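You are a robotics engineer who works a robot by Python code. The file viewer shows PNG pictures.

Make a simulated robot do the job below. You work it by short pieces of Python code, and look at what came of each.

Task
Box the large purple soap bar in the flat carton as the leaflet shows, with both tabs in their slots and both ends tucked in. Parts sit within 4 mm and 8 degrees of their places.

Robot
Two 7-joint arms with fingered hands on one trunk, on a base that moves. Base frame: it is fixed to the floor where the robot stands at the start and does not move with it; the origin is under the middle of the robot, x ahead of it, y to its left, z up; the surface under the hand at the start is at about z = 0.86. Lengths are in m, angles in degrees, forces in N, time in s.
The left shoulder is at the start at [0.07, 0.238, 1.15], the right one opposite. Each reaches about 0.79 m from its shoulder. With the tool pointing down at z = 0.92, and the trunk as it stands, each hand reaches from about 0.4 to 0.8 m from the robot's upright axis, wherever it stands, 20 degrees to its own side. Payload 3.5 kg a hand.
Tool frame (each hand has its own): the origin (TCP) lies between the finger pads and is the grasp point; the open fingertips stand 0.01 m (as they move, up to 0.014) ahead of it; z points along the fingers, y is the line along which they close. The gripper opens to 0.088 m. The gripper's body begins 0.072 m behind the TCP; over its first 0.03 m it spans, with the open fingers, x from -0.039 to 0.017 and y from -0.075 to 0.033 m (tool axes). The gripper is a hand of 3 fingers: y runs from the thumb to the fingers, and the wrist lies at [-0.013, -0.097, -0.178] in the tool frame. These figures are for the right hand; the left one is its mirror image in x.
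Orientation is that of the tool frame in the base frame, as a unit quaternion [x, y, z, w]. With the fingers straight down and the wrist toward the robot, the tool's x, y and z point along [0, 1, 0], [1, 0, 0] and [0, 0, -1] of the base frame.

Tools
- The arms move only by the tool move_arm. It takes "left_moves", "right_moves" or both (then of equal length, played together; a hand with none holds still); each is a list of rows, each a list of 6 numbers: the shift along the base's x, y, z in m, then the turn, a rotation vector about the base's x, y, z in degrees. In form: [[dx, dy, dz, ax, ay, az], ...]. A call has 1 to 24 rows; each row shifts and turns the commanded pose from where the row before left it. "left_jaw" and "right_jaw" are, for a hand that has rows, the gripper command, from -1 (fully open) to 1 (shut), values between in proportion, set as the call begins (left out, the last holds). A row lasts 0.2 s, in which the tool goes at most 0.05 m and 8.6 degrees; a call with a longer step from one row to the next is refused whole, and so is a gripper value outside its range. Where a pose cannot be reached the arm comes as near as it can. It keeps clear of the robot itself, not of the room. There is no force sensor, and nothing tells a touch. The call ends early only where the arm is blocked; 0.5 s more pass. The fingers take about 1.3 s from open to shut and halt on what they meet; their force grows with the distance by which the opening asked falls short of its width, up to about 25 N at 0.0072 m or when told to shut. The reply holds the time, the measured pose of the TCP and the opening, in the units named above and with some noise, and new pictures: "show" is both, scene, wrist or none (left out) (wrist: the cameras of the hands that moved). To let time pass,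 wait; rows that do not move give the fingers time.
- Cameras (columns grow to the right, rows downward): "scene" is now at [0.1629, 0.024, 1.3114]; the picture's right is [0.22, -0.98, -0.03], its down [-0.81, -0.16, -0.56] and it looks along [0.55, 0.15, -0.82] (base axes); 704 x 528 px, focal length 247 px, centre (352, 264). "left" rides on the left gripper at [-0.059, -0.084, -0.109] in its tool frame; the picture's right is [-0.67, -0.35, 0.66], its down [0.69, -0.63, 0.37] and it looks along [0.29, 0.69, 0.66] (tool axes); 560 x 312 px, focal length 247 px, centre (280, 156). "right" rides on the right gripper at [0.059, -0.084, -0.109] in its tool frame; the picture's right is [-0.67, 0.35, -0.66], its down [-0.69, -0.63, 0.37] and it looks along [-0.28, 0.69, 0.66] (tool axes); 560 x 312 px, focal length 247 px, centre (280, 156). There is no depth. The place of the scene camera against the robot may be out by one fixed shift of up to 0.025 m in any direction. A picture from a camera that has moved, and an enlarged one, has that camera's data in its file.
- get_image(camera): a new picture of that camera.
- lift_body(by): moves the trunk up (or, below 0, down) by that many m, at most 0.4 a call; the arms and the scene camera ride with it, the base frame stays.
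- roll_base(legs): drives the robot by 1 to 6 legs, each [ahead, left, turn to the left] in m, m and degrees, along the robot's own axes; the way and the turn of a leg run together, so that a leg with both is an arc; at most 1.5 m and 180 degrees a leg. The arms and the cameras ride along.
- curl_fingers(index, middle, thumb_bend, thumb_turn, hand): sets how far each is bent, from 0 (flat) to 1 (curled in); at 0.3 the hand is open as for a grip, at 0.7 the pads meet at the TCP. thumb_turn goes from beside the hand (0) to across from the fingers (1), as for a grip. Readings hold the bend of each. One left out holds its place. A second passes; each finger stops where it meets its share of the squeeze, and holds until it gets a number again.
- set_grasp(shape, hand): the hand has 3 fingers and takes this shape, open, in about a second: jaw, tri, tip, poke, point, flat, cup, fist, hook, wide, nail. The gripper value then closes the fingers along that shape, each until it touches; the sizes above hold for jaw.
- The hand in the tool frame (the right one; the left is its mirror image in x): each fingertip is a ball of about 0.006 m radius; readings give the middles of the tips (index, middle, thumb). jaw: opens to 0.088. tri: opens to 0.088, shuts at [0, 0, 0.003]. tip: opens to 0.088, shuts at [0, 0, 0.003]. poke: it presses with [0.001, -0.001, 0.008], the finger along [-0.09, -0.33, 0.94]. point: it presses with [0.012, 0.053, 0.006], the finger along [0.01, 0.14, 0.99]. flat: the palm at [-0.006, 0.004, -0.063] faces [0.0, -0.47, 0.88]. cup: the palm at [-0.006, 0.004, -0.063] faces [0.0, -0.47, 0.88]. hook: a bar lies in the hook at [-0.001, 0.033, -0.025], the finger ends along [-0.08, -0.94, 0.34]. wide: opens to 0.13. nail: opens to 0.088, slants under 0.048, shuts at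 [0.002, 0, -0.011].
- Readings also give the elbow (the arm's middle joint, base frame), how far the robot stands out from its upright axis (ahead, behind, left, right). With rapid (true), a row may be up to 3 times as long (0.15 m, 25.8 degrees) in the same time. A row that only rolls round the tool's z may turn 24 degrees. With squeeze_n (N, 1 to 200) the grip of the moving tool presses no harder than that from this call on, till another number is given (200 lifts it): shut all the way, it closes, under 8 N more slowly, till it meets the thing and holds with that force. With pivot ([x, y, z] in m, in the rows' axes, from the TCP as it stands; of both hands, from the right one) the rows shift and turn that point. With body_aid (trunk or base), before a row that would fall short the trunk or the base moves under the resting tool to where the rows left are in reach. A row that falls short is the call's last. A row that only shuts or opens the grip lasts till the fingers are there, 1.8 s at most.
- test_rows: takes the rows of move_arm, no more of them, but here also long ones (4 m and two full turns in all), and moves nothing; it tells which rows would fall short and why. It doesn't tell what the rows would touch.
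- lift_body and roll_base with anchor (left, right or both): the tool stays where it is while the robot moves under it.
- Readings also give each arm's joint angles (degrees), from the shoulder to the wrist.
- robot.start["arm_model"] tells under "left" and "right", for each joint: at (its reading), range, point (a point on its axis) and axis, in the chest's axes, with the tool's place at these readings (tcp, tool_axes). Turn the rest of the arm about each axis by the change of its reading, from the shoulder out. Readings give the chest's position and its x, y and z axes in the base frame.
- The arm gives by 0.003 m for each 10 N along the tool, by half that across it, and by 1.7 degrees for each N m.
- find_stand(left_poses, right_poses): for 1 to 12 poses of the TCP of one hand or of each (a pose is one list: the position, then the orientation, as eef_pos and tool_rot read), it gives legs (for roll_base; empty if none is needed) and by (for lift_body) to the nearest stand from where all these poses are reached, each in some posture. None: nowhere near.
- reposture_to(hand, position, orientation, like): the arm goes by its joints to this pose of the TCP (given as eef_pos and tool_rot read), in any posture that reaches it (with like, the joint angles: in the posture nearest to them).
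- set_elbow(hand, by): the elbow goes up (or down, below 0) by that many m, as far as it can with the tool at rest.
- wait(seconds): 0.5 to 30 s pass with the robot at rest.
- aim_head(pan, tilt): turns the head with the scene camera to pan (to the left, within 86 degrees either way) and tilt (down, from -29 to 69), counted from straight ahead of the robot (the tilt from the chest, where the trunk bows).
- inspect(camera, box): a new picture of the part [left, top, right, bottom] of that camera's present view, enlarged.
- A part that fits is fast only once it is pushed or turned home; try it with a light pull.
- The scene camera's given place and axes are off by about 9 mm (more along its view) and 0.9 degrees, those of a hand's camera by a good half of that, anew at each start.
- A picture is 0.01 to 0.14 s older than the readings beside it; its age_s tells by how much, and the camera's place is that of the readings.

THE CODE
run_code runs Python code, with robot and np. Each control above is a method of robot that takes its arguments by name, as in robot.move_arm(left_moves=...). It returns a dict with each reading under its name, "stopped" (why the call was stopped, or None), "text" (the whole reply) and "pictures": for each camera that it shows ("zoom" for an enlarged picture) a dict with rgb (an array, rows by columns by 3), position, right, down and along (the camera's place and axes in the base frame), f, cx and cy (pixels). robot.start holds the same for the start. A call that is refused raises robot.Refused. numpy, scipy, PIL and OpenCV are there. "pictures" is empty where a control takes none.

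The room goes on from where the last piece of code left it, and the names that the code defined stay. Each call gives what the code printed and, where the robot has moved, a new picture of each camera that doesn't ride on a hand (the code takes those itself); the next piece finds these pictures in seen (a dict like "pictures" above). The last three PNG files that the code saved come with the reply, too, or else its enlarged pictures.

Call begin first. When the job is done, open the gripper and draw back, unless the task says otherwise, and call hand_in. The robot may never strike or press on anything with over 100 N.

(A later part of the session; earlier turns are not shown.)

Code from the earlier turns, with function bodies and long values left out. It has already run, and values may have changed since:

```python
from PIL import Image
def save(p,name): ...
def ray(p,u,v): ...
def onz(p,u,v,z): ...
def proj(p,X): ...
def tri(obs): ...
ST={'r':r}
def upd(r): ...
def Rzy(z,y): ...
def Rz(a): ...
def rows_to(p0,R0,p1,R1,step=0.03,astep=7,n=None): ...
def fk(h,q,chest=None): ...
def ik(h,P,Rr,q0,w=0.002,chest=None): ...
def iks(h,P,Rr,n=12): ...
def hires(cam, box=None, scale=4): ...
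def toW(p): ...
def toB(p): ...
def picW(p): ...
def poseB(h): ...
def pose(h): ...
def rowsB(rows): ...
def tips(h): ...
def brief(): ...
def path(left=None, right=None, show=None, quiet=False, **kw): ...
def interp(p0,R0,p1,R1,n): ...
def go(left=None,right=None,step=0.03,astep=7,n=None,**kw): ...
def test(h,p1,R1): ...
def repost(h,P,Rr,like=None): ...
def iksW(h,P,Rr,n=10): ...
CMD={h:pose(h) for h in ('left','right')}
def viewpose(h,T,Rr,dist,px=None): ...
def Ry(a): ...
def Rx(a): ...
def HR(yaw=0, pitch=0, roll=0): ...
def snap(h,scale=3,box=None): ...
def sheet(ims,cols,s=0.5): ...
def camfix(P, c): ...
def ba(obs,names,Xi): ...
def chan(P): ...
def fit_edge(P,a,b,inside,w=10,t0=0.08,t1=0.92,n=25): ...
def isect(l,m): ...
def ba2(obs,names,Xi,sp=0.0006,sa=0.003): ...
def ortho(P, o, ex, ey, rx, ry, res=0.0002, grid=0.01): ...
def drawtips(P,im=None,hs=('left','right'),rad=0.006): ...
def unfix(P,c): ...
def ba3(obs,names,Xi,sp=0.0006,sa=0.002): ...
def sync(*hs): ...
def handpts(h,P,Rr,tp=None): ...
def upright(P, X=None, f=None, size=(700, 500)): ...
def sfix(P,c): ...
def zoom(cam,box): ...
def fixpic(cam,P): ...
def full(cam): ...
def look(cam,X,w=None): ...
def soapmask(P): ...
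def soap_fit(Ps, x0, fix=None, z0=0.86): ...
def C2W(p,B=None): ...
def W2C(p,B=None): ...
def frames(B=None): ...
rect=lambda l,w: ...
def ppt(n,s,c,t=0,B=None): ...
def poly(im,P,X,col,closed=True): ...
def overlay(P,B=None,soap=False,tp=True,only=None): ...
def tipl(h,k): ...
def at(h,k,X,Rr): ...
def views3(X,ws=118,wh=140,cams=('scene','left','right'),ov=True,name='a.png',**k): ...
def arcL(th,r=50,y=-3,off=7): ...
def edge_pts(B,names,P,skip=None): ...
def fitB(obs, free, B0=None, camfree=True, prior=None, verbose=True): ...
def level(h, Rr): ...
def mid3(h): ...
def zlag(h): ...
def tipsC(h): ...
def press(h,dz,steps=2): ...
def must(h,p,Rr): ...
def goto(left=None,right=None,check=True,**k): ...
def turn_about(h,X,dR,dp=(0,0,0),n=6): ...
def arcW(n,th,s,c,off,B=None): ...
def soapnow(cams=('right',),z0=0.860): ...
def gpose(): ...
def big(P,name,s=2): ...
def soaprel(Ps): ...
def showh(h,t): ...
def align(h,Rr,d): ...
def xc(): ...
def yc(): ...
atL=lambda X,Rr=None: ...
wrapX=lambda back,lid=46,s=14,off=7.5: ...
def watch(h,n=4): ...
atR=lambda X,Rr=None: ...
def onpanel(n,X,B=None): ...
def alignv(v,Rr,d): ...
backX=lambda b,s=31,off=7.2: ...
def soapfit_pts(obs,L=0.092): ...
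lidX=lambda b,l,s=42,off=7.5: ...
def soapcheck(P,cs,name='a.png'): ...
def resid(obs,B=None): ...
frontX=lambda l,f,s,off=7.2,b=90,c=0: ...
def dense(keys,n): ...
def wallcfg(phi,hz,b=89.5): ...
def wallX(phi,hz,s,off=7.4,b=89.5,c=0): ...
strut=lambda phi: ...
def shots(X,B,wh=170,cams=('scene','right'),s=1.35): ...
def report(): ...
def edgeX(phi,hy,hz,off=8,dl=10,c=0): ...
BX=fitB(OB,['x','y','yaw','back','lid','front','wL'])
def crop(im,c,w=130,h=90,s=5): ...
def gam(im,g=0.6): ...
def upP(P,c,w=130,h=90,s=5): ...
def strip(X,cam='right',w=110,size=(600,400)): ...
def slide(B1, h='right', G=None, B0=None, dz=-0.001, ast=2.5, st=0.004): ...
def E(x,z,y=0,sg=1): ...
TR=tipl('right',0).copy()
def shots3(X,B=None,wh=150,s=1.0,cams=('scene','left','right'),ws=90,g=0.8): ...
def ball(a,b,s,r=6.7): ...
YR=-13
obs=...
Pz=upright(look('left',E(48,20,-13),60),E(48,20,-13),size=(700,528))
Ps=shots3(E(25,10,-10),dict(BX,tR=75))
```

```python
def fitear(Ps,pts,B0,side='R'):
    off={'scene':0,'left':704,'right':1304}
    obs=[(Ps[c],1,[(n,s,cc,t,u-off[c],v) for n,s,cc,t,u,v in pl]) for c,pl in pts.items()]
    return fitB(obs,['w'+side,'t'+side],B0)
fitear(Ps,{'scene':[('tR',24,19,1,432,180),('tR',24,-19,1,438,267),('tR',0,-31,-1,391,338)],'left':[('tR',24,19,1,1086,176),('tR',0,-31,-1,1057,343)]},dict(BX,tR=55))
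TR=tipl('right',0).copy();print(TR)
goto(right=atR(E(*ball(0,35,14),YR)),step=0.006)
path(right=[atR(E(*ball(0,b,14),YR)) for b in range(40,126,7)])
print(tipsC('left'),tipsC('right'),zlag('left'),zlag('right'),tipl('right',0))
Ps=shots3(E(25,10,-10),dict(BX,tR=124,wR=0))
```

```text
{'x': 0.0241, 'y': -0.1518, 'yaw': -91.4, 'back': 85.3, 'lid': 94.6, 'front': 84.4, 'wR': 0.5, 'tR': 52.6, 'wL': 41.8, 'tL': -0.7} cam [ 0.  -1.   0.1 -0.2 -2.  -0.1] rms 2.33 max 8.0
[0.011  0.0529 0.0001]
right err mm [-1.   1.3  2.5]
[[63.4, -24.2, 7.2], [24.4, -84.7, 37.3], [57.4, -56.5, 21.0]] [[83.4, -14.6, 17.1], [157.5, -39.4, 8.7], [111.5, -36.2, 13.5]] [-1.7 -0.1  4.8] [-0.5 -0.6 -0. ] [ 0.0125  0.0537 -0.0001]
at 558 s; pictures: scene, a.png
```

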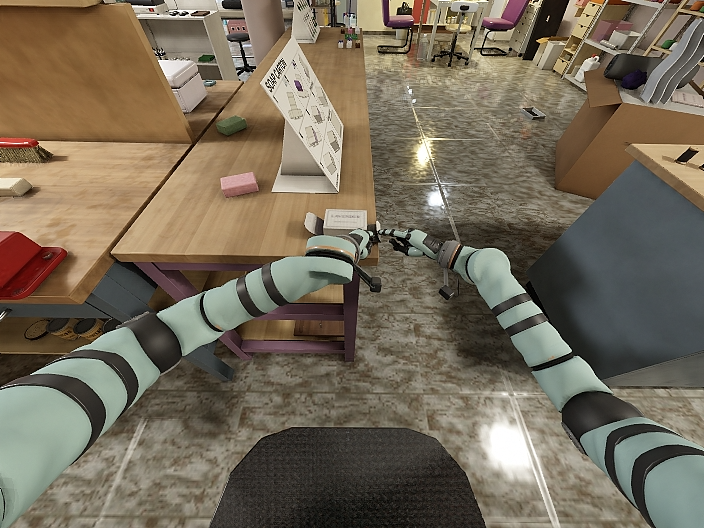

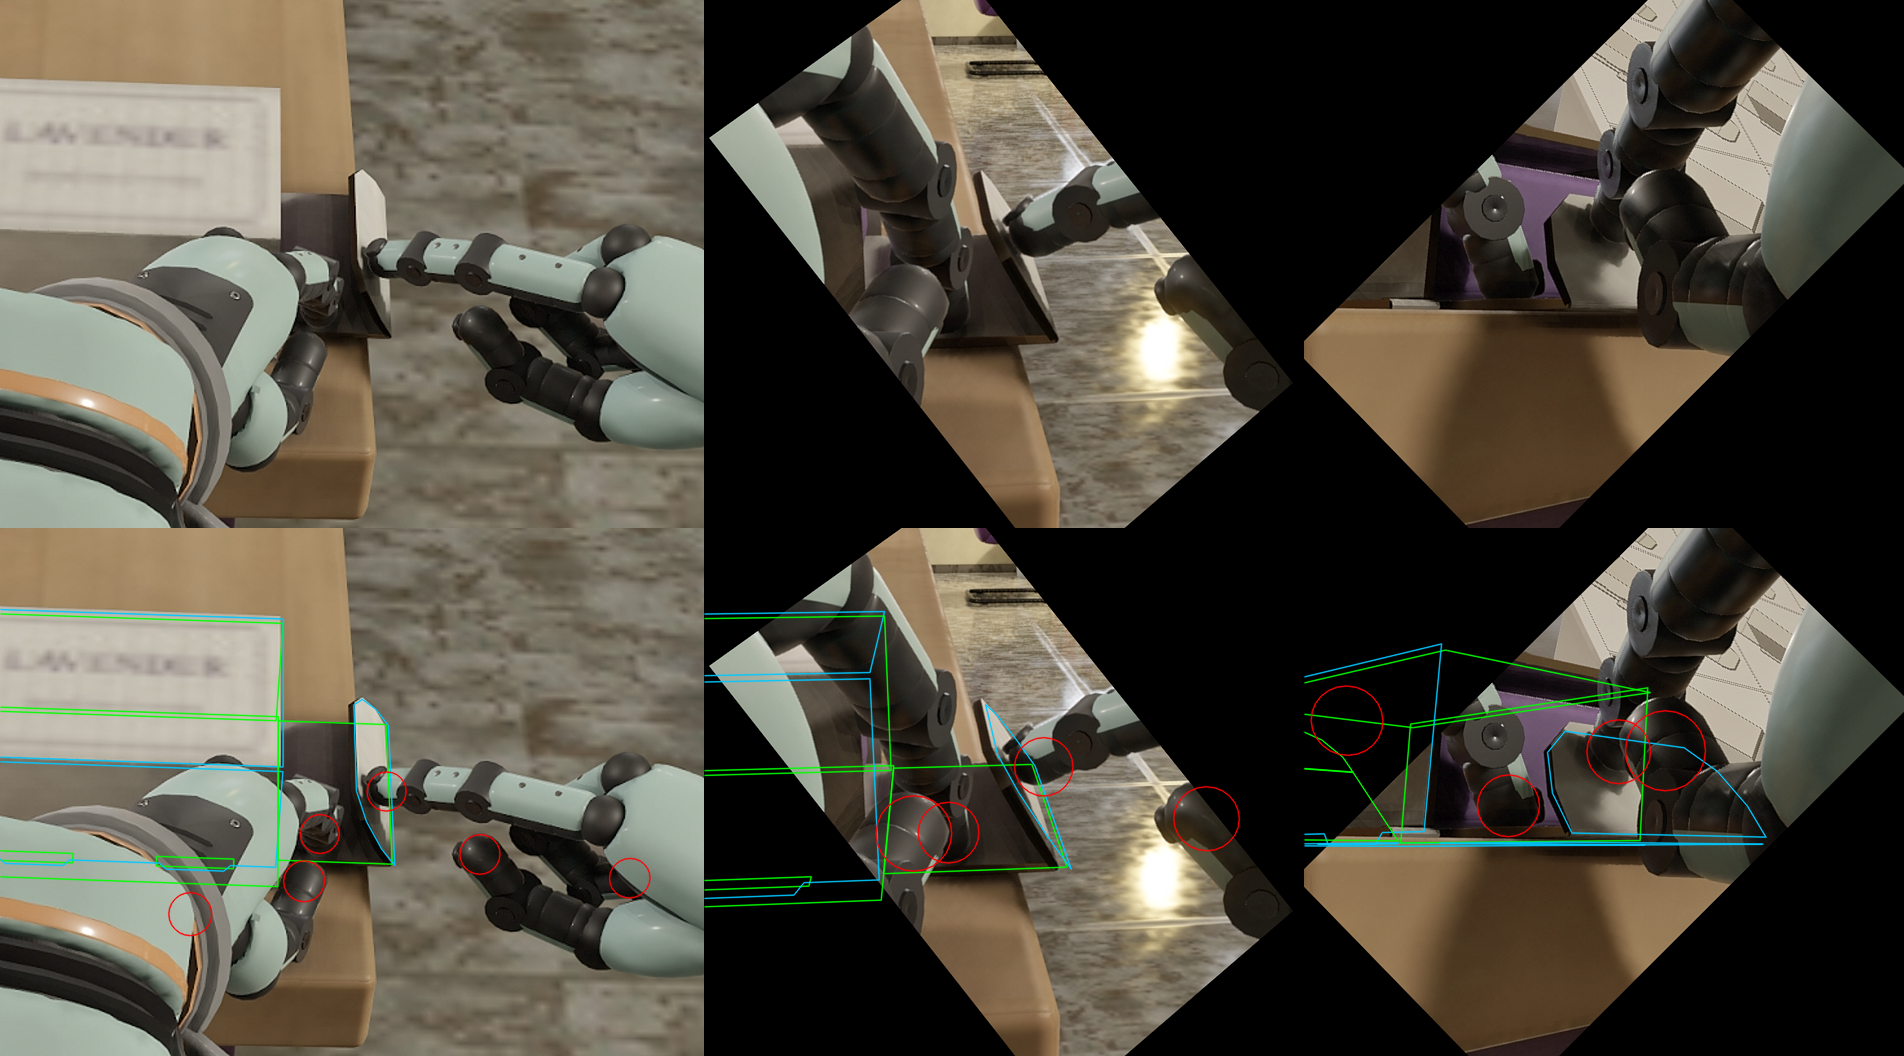

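```python
path(right=[atR(E(*ball(0,b,14.5),YR)) for b in (128,132,136,138)])
print(tipsC('left')[0],tipsC('right')[0],zlag('left'),zlag('right'),tipl('right',0))
Ps=shots3(E(25,10,-10),dict(BX,tR=137,wR=0));Image.open('a.png').save('b.png')
path(right=[atR(E(x,z,YR)) for x,z in [(32,16),(36,15),(40,13),(44,11),(48,9),(53,7),(58,5),(64,5)]])
print(tipsC('left')[0],tipsC('right')[0],zlag('left'),zlag('right'),tipl('right',0))
Ps=shots3(E(25,10,-10),dict(BX,tR=75,wR=0))
```

```text
[63.4, -24.4, 7.5] [78.2, -14.0, 19.0] [-1.8  0.   5.1] [-0.6  0.7  1.2] [ 0.0118  0.0549 -0.0009]
[63.2, -24.4, 7.6] [114.7, -14.6, 4.2] [-1.8  0.2  5.2] [-0.3  0.6  0.2] [0.0116 0.0514 0.    ]
at 561 s; pictures: scene, b.png, a.png
```

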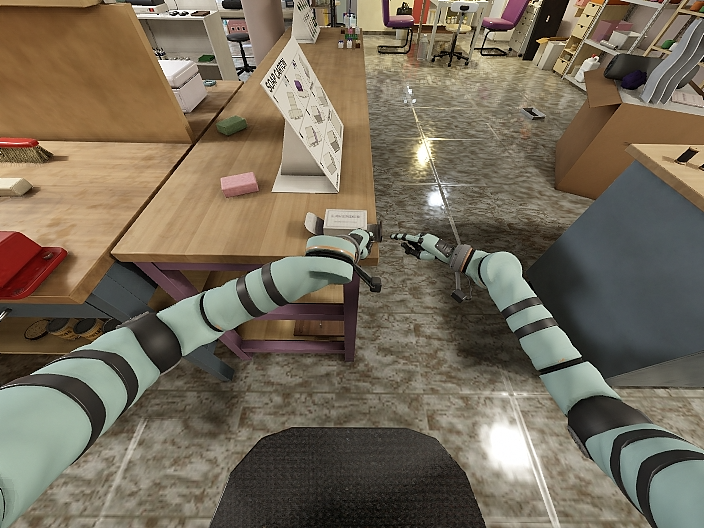

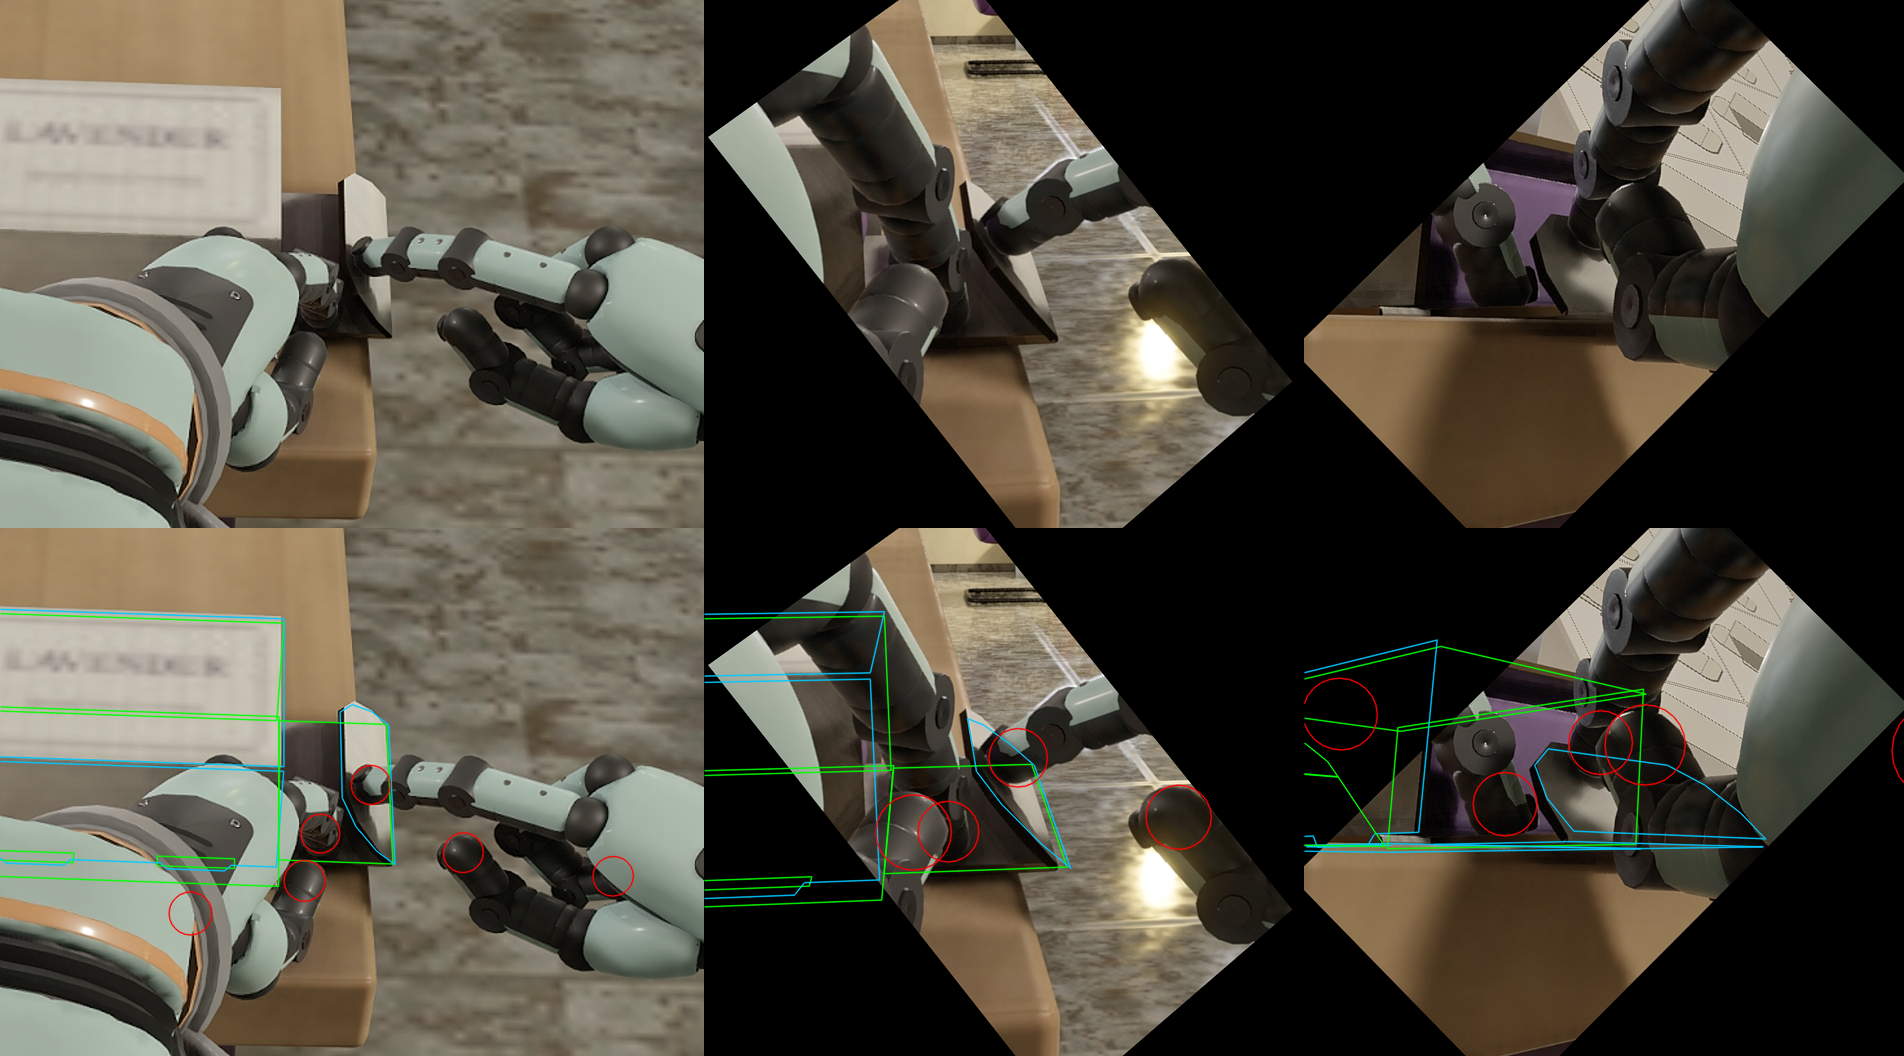

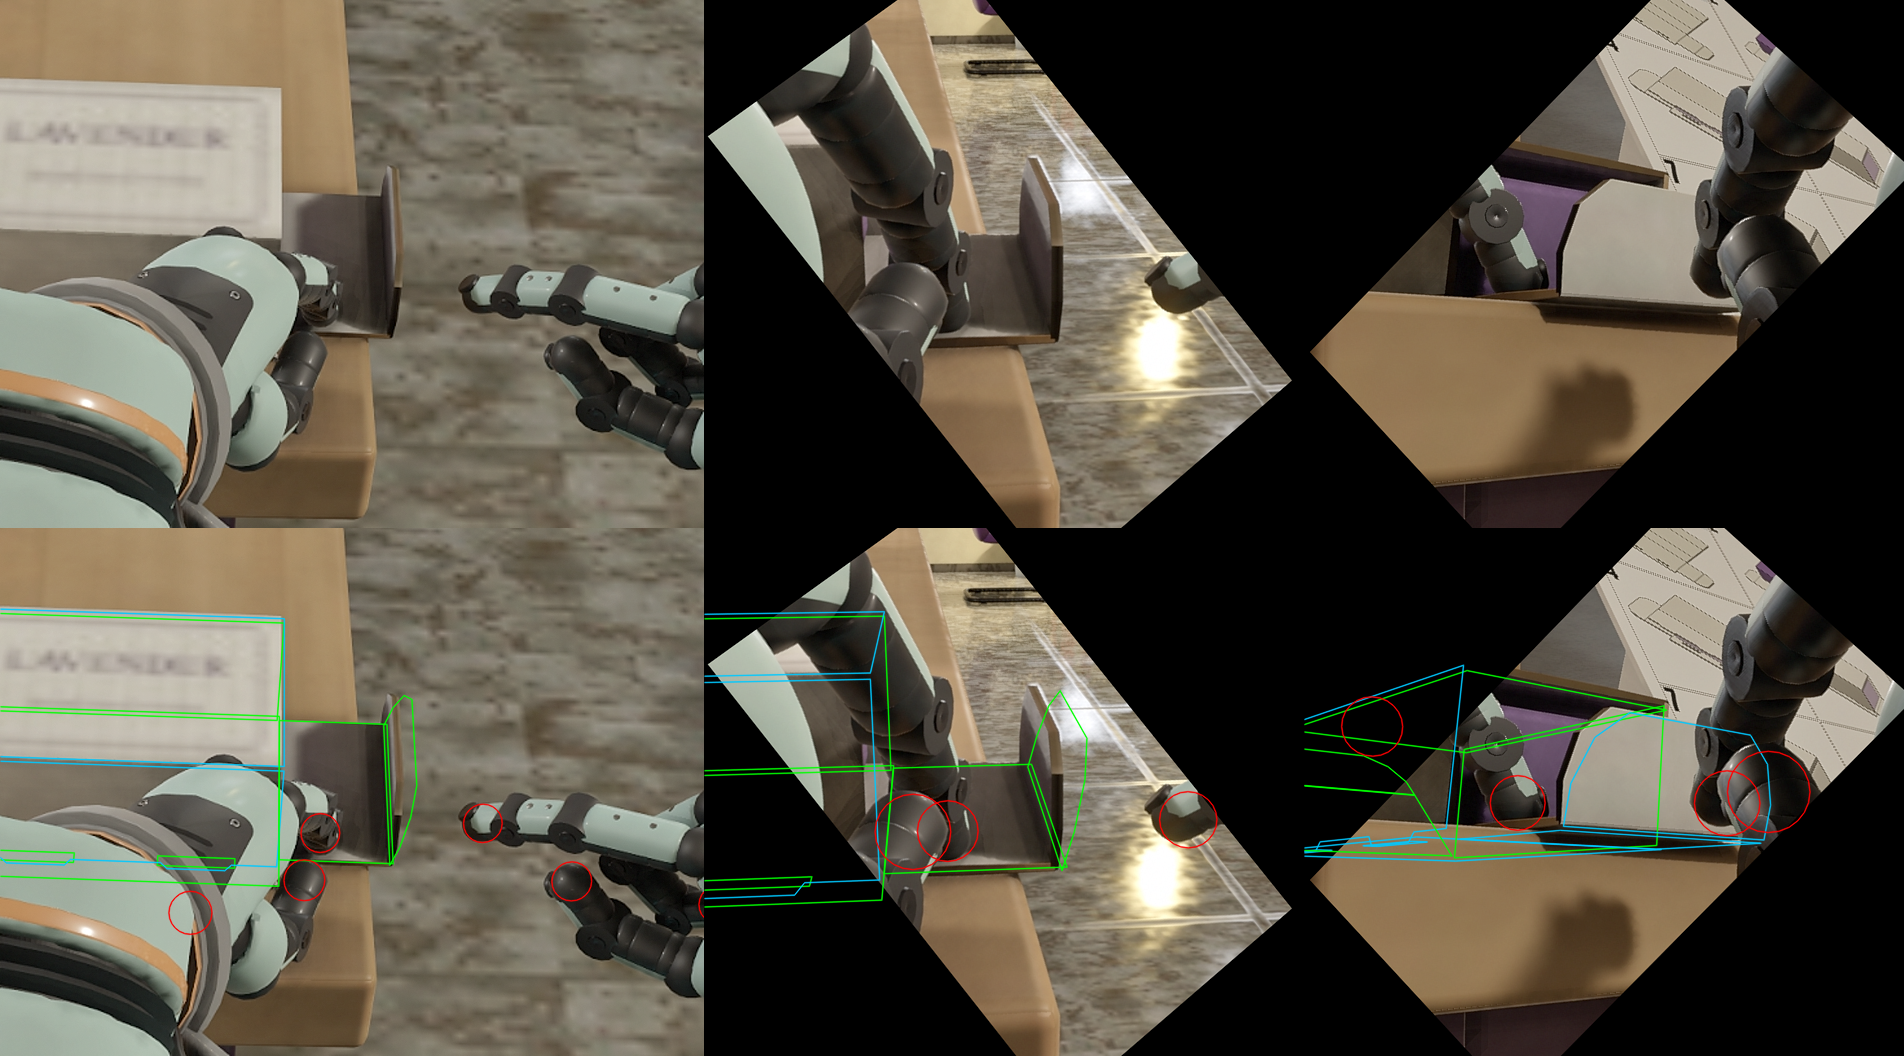

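```python
Bq=fitear(Ps,{'scene':[('tR',24,19,-1,398,174),('tR',0,-31,-1,392,338)],'left':[('tR',24,19,-1,1041,159),('tR',0,-31,-1,1057,343)]},dict(BX,tR=88))
BX.update(tR=Bq['tR'],wR=0)
go(left=(CMD['left'][0]+[0,0,0.012],None),step=0.004,quiet=True)
go(left=(CMD['left'][0]+[-0.01,0,0.06],None),step=0.015,quiet=True)
goto(left=(C2W([10,-10,110]),HR(-60,10)))
upd(robot.set_grasp(shape='jaw',hand='left'))
go(left=(None,None),n=6,left_jaw=0.0,quiet=True)
print(ST['r']['left_fingertips'],ST['r']['left_width'])
RL=HR(BX['yaw'],10)
TF=tipl('left',(0,1)).copy();TT=tipl('left',2).copy()
goto(left=(E(10,75,0)-RL.apply(TF),RL));print(tipsC('left'));brief()
Ps=shots3(E(10,25,-10))
```

```text
{'x': 0.0241, 'y': -0.1518, 'yaw': -91.4, 'back': 85.3, 'lid': 94.6, 'front': 84.4, 'wR': -0.2, 'tR': 88.2, 'wL': 41.8, 'tL': -0.7} cam [ 0.1 -0.7  0.2 -0.1 -1.1 -0.2] rms 2.77 max 8.7
[[-0.0049, 0.027, 0.003], [0.0083, 0.0277, 0.0028], [0.0003, -0.0285, 0.0035]] 0.0441
left err mm [ 0.3  1.2 -1.6]
[[59.2, -6.1, 73.1], [59.8, 7.1, 73.4], [4.5, -1.3, 63.2]]
left [ 0.0219 -0.1838  0.9317] z [-0.01 -0.17 -0.99] y [-0.02 -0.99  0.17] w 0.0441 q [74, 19, -35, 52, 116, -90, -32]
right [-0.004  -0.3027  0.8277] z [ 0.41  0.58 -0.71] y [0.4  0.58 0.71] w 0.0806 q [25, 28, -12, 83, 116, -48, -63]
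t 573.2 stopped None
at 573 s; pictures: scene, a.png
```

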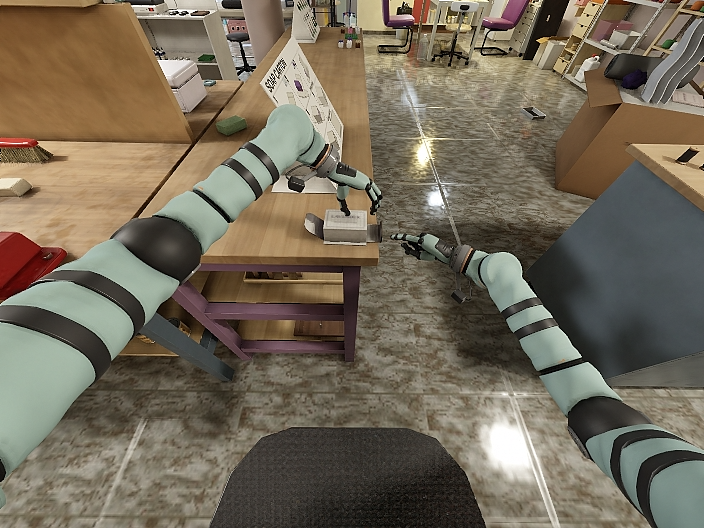

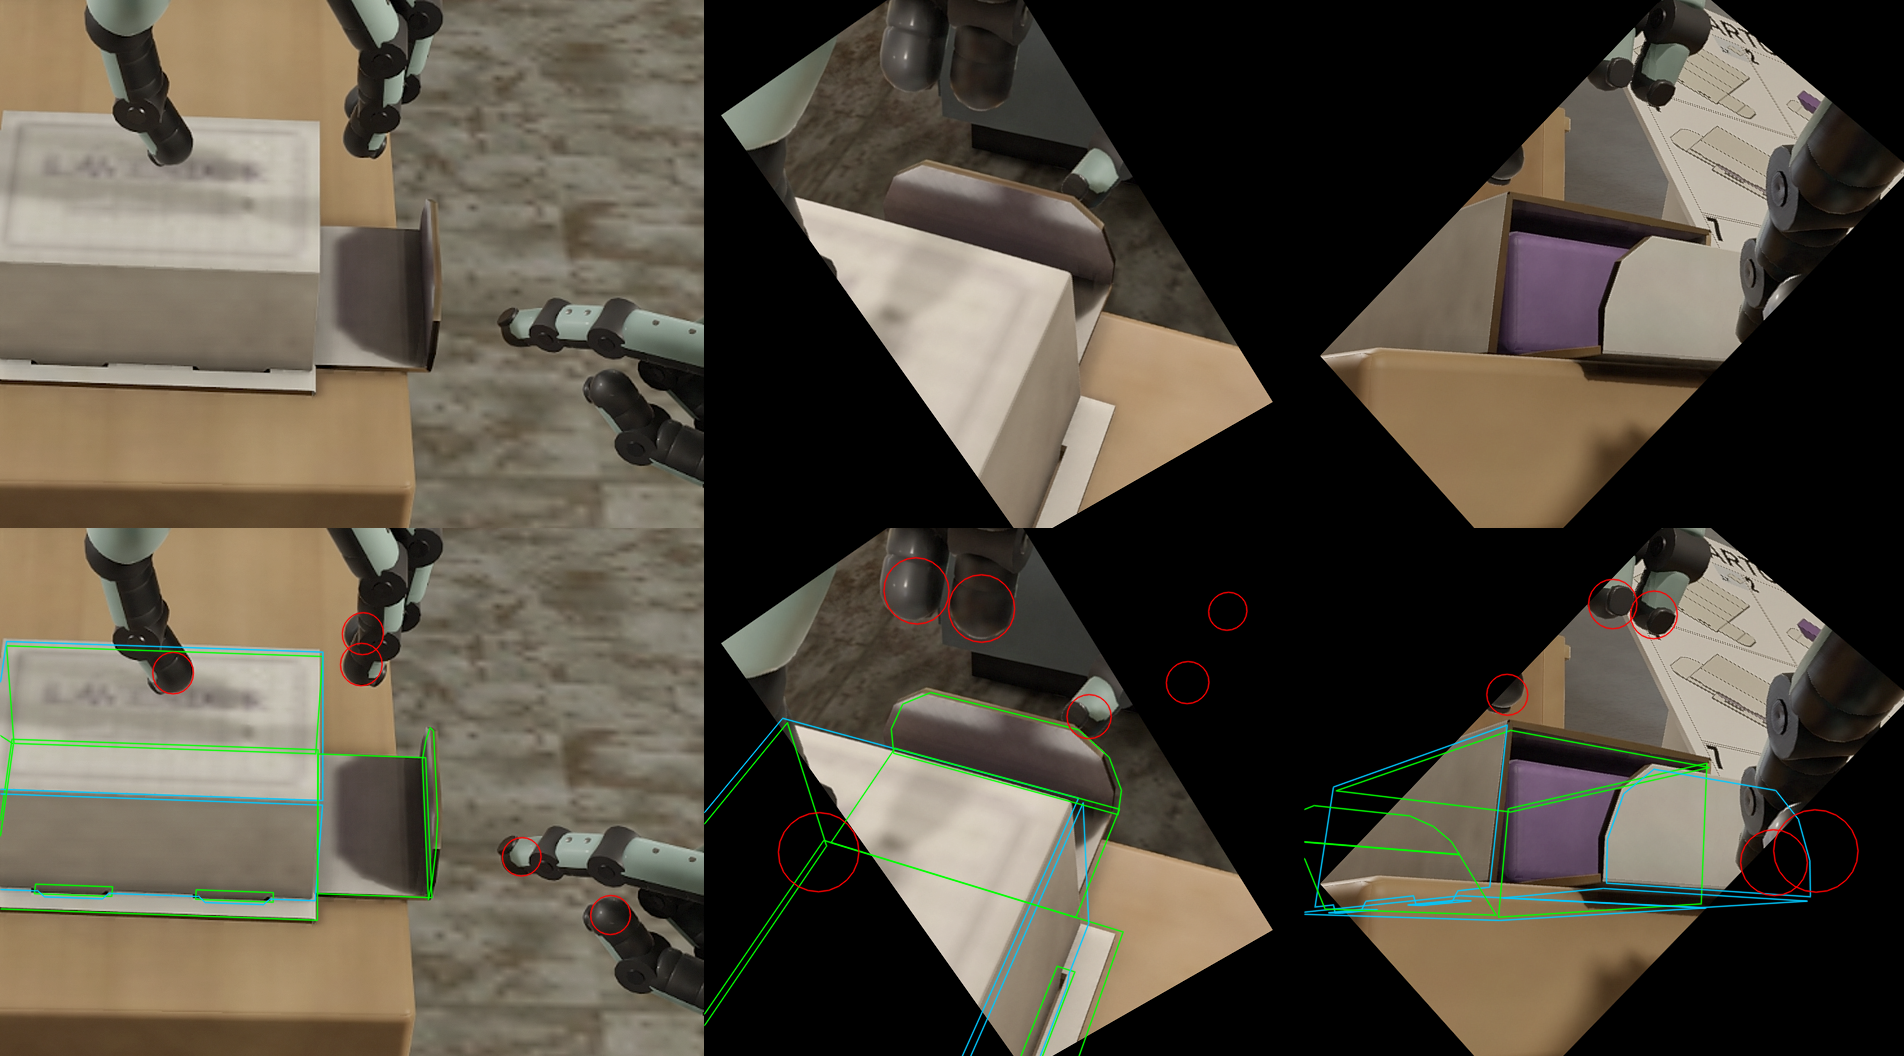

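```python
def fit3(Ps,pts,free,B0=None):
    off={'scene':0,'left':704,'right':1304}
    obs=[(Ps[c],1,[(n,s,cc,t,u-off[c],v) for n,s,cc,t,u,v in pl]) for c,pl in pts.items()]
    return fitB(obs,free,B0 or BX)
Bn=fit3(Ps,{'scene':[('lid',-1,50,-1,319,121),('lid',66.7,50,-1,319,271),('lid',-1,-50,-1,3,111),('base',-42,50.7,1,315,390)],'left':[('lid',66.7,50,-1,1071,273),('base',-42,50.7,1,1114,406)],'right':[('lid',66.7,50,-1,1507,192),('lid',-1,50,-1,1710,232)]},['x','y','yaw','back','lid'])
BX.update(Bn)
def thumbat(X,pitch): 
    Rr=HR(BX['yaw'],pitch);return (np.array(X)-Rr.apply(TT),Rr)
XT=E(11-55.5,50,-1)
goto(left=thumbat(XT,10),step=0.004);print(tipsC('left'))
press('left',0.0075,steps=2)
RR=HR(60,55);TR=tipl('right',0).copy()
goto(right=atR(E(58,-18,-5)),step=0.008);print(tipsC('right'));brief()
Ps=shots3(E(20,15,-10))
```

```text
{'x': 0.0249, 'y': -0.1505, 'yaw': -91.1, 'back': 85.1, 'lid': 94.5, 'front': 84.4, 'wR': 0.0, 'tR': 88.2, 'wL': 41.8, 'tL': -0.7} cam [ 0.2  0.3  0.2 -0.5 -0.2  0.1  0.2 -0.  -0.3] rms 0.73 max 2.2
left err mm [-0.4 -0.9  0.8]
[[61.7, -6.5, 61.0], [62.3, 6.7, 61.3], [7.1, -1.3, 50.8]]
left lag [-0.2  0.3  1.8] [[60.5, -6.4, 58.2], [61.1, 6.8, 58.5], [5.9, -1.2, 48.0]]
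left lag [ 0.4 -0.3  4.5] [[61.1, -5.8, 57.0], [61.8, 7.4, 57.3], [6.5, -0.6, 47.1]]
right err mm [ 1.  -0.5 -1. ]
[[109.3, -3.9, -18.9], [181.3, -21.6, -38.3], [136.5, -22.8, -26.6]]
left [ 0.0235 -0.1842  0.9154] z [-0.   -0.17 -0.99] y [-0.02 -0.99  0.17] w 0.0441 q [73, 18, -35, 50, 115, -89, -35]
right [ 0.0142 -0.291   0.7991] z [ 0.41  0.71 -0.57] y [0.29 0.5  0.82] w 0.0806 q [31, 18, -4, 59, 135, -67, -83]
t 579.3 stopped None
at 579 s; pictures: scene, a.png
```

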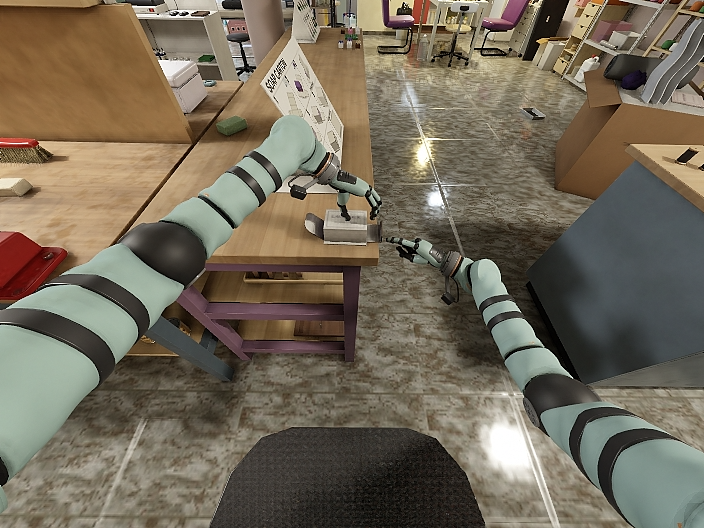

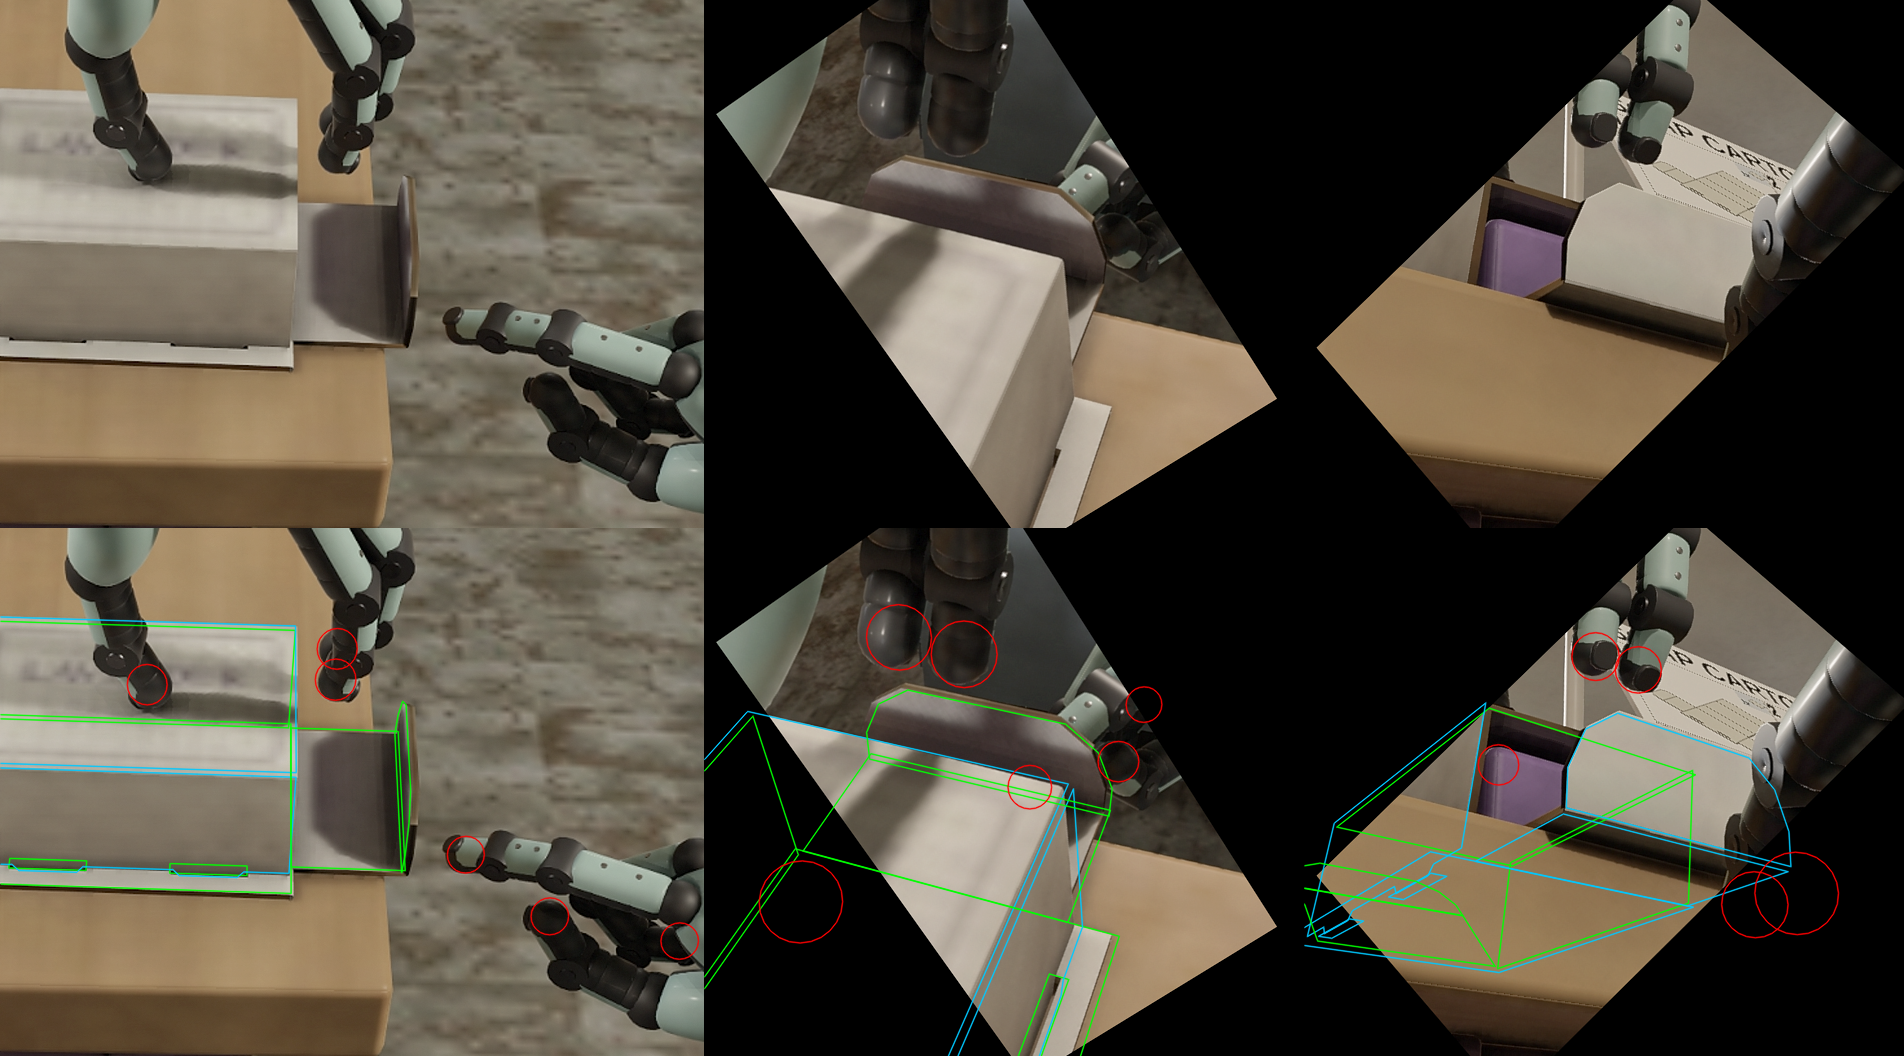

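```python
YR=-4
goto(right=atR(E(37.5,-13,YR)),step=0.005);print(tipsC('right'))
def wallball(a,s=28,r=7.0):
    a=np.radians(a);return np.array([s*np.cos(a)+r*np.sin(a),1+s*np.sin(a)-r*np.cos(a)])
path(right=[atR(E(x,z,YR)) for x,z in [(37.5,-10),(37.3,-7),(37,-4),(36.7,-1),(36,2),(35,5),(33,7.5),(31,9.5),(29,11)]])
print(tipsC('right'),zlag('right'),tipsC('left'),zlag('left'))
Ps=shots3(E(20,20,-10),dict(BX,wR=32))
```

```text
[[87.8, -3.9, -13.2], [160.5, -21.6, -32.2], [115.5, -23.0, -20.7]]
[[77.9, -4.5, 13.0], [151.3, -21.9, -6.9], [106.3, -23.4, 4.3]] [-0.3  0.4  1.1] [[60.9, -6.0, 57.2], [61.6, 7.2, 57.5], [7.0, -1.0, 47.8]] [ 0.3 -0.2  4.7]
at 584 s; pictures: scene, a.png
```

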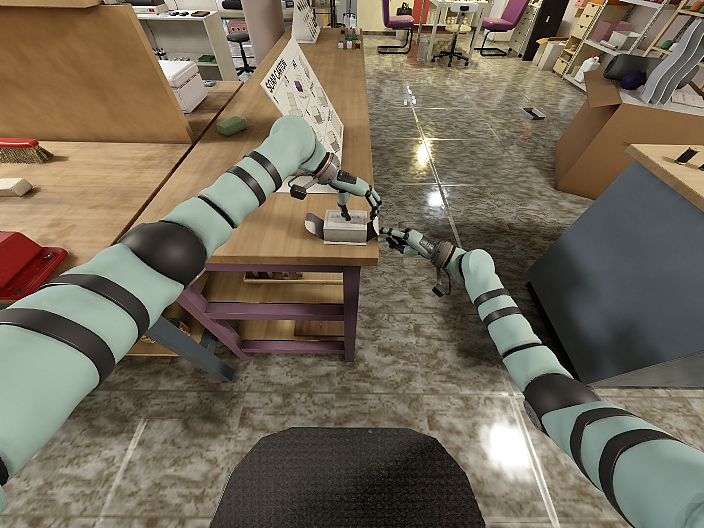

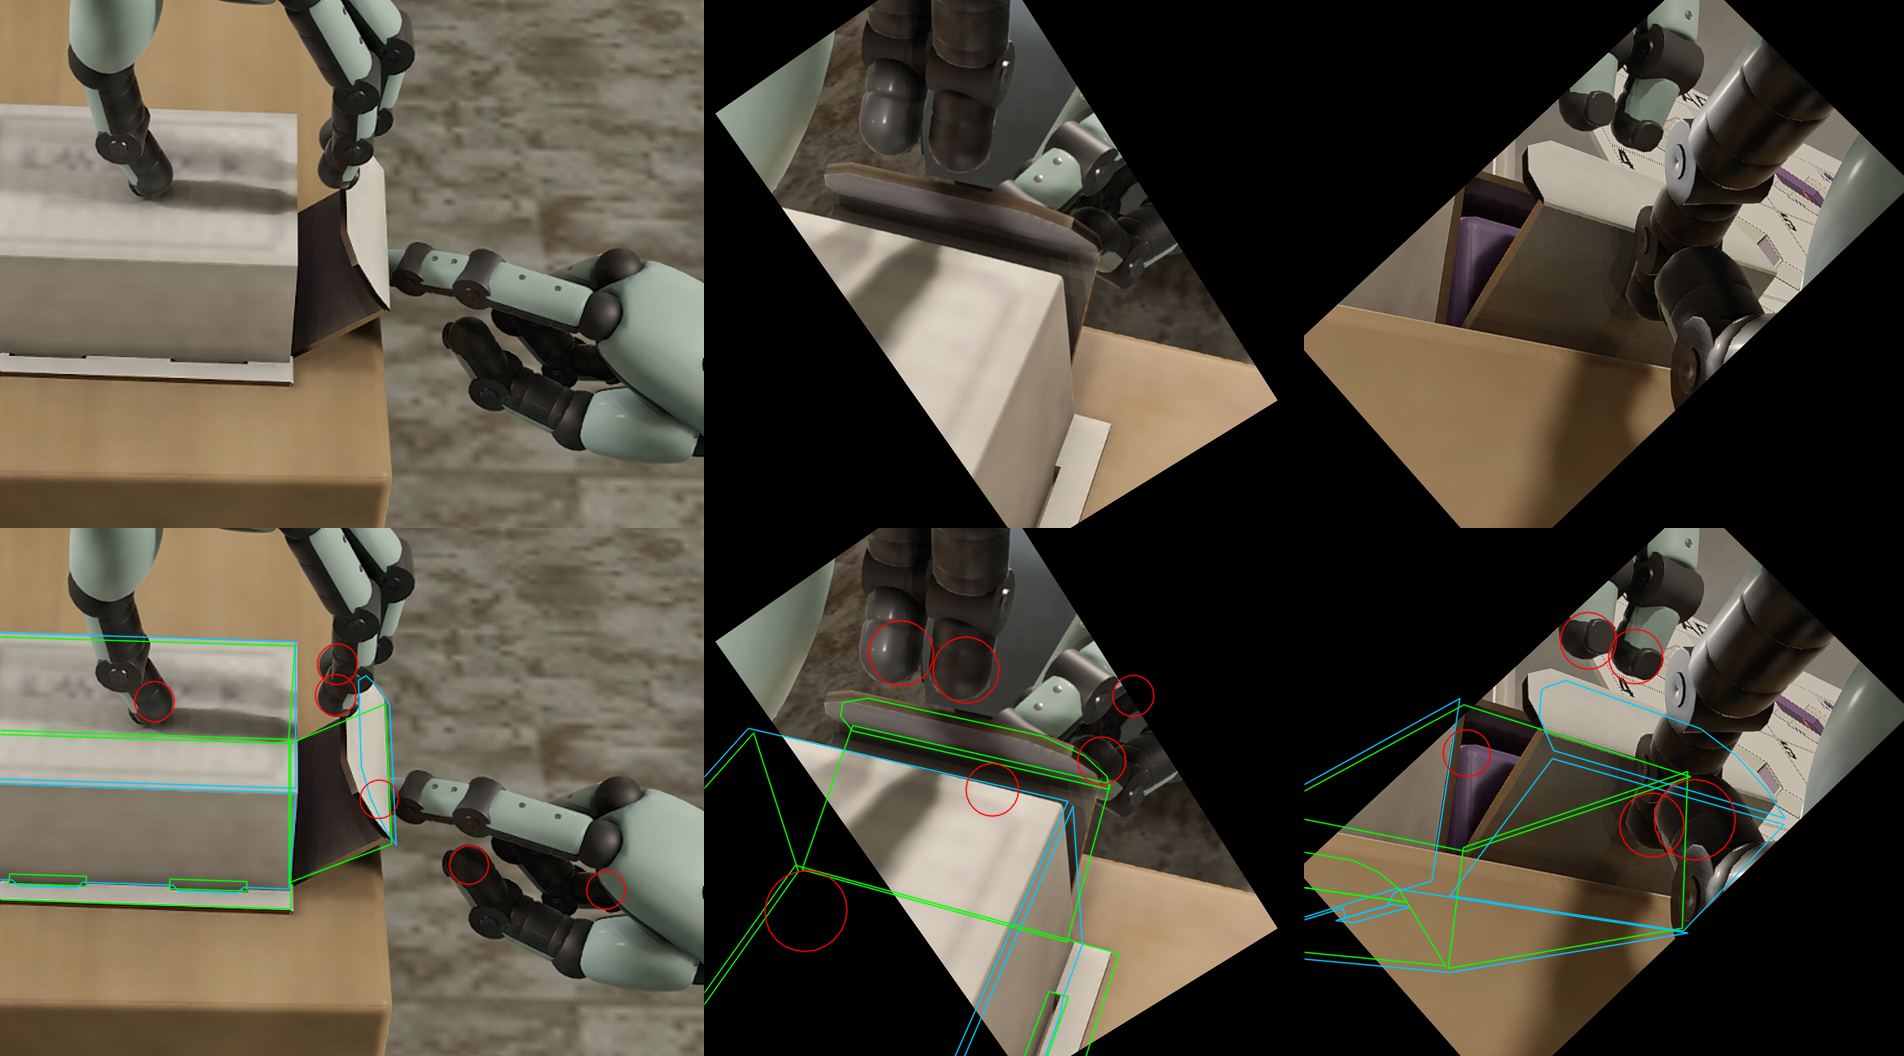

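```python
Bq=fit3(Ps,{'scene':[('tR',0,-31,-1,389,308),('tR',24,-19,1,341,236)],'right':[('tR',24,-19,-1,1556,142),('wR',35.5,-31,-1,1543,203)]},['wR','tR'],dict(BX,wR=39))
path(right=[atR(E(*wallball(a,28,8.0)+np.array([0.8,-1]),YR)) for a in (41,44,47,50)])
print(tipsC('right'),zlag('right'),tipsC('left'),zlag('left'))
Ps=shots3(E(12,30,-10),dict(BX,wR=50),ws=70,wh=120)
```

```text
{'x': 0.0249, 'y': -0.1505, 'yaw': -91.1, 'back': 85.1, 'lid': 94.5, 'front': 84.4, 'wR': 39.4, 'tR': 85.8, 'wL': 41.8, 'tL': -0.7} cam [ 0.2  0.1  0.1 -0.   0.2 -1.1] rms 1.9 max 4.3
[[75.1, -3.3, 16.2], [147.1, -20.4, -2.4], [102.1, -21.8, 8.7]] [1.3 0.4 0.2] [[60.8, -5.7, 56.6], [61.5, 7.5, 56.9], [5.8, -0.6, 47.8]] [ 0.5 -0.1  4. ]
at 586 s; pictures: scene, a.png
```

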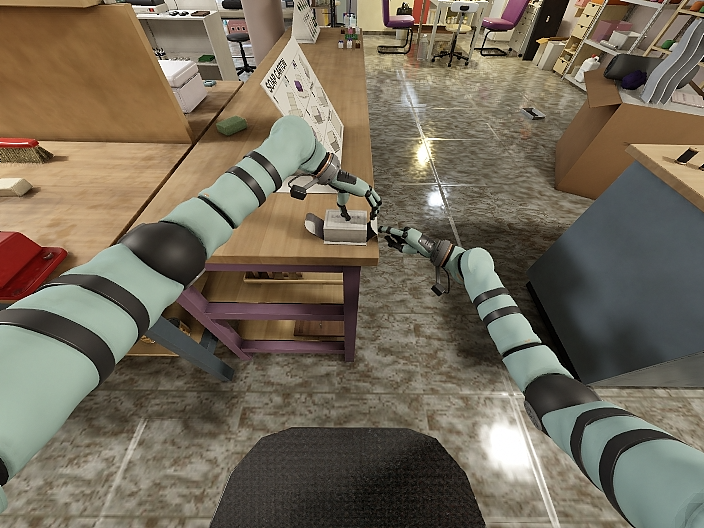

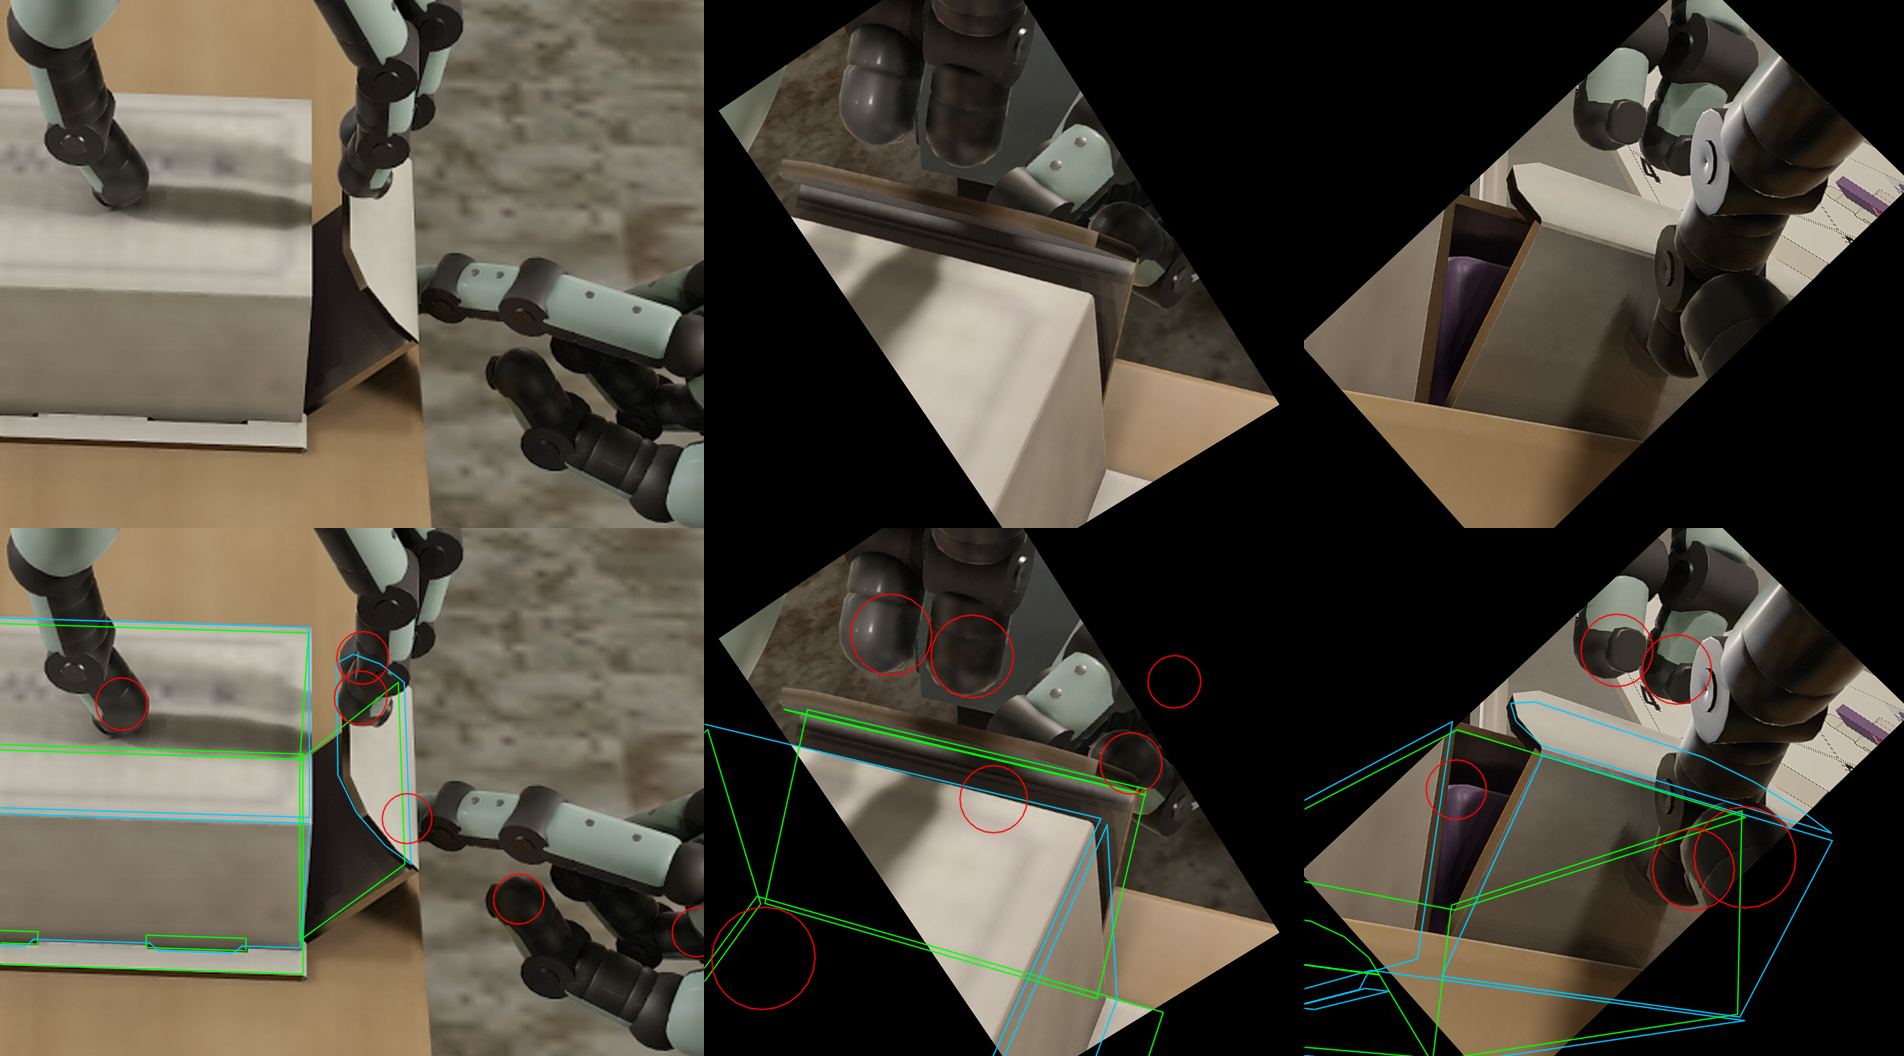

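```python
path(right=[atR(E(*wallball(a,28,8.0)+np.array([0.8,-1]),YR)) for a in (52,54)])
print(tipsC('right'),zlag('right'))
XTc=CMD['left'][0]+CMD['left'][1].apply(TT)   # commanded thumb centre
def lp(p,dx=0): return thumbat(XTc+xc()*dx/1000,p)
print(xc(),yc())
path(left=[lp(p) for p in (8,6,4,2,0,-2)],quiet=True)
print(tipsC('right'),zlag('right'),tipsC('left'),zlag('left'))
Ps=shots3(E(12,30,-10),dict(BX,wR=51,tR=95),ws=70,wh=120)
```

```text
[[73.3, -2.7, 17.6], [145.6, -20.2, -0.6], [100.6, -21.6, 10.5]] [1.4 0.7 0.4]
[-0.0192 -0.9998  0.    ] [ 0.9998 -0.0192  0.    ]
[[72.3, -4.3, 20.2], [146.3, -21.8, -1.8], [101.4, -23.2, 9.3]] [-0.1 -0.1 -0.8] [[62.9, -5.9, 44.9], [63.5, 7.3, 45.1], [6.6, -1.9, 49.0]] [ 0.  -1.2  4.1]
at 588 s; pictures: scene, a.png
```

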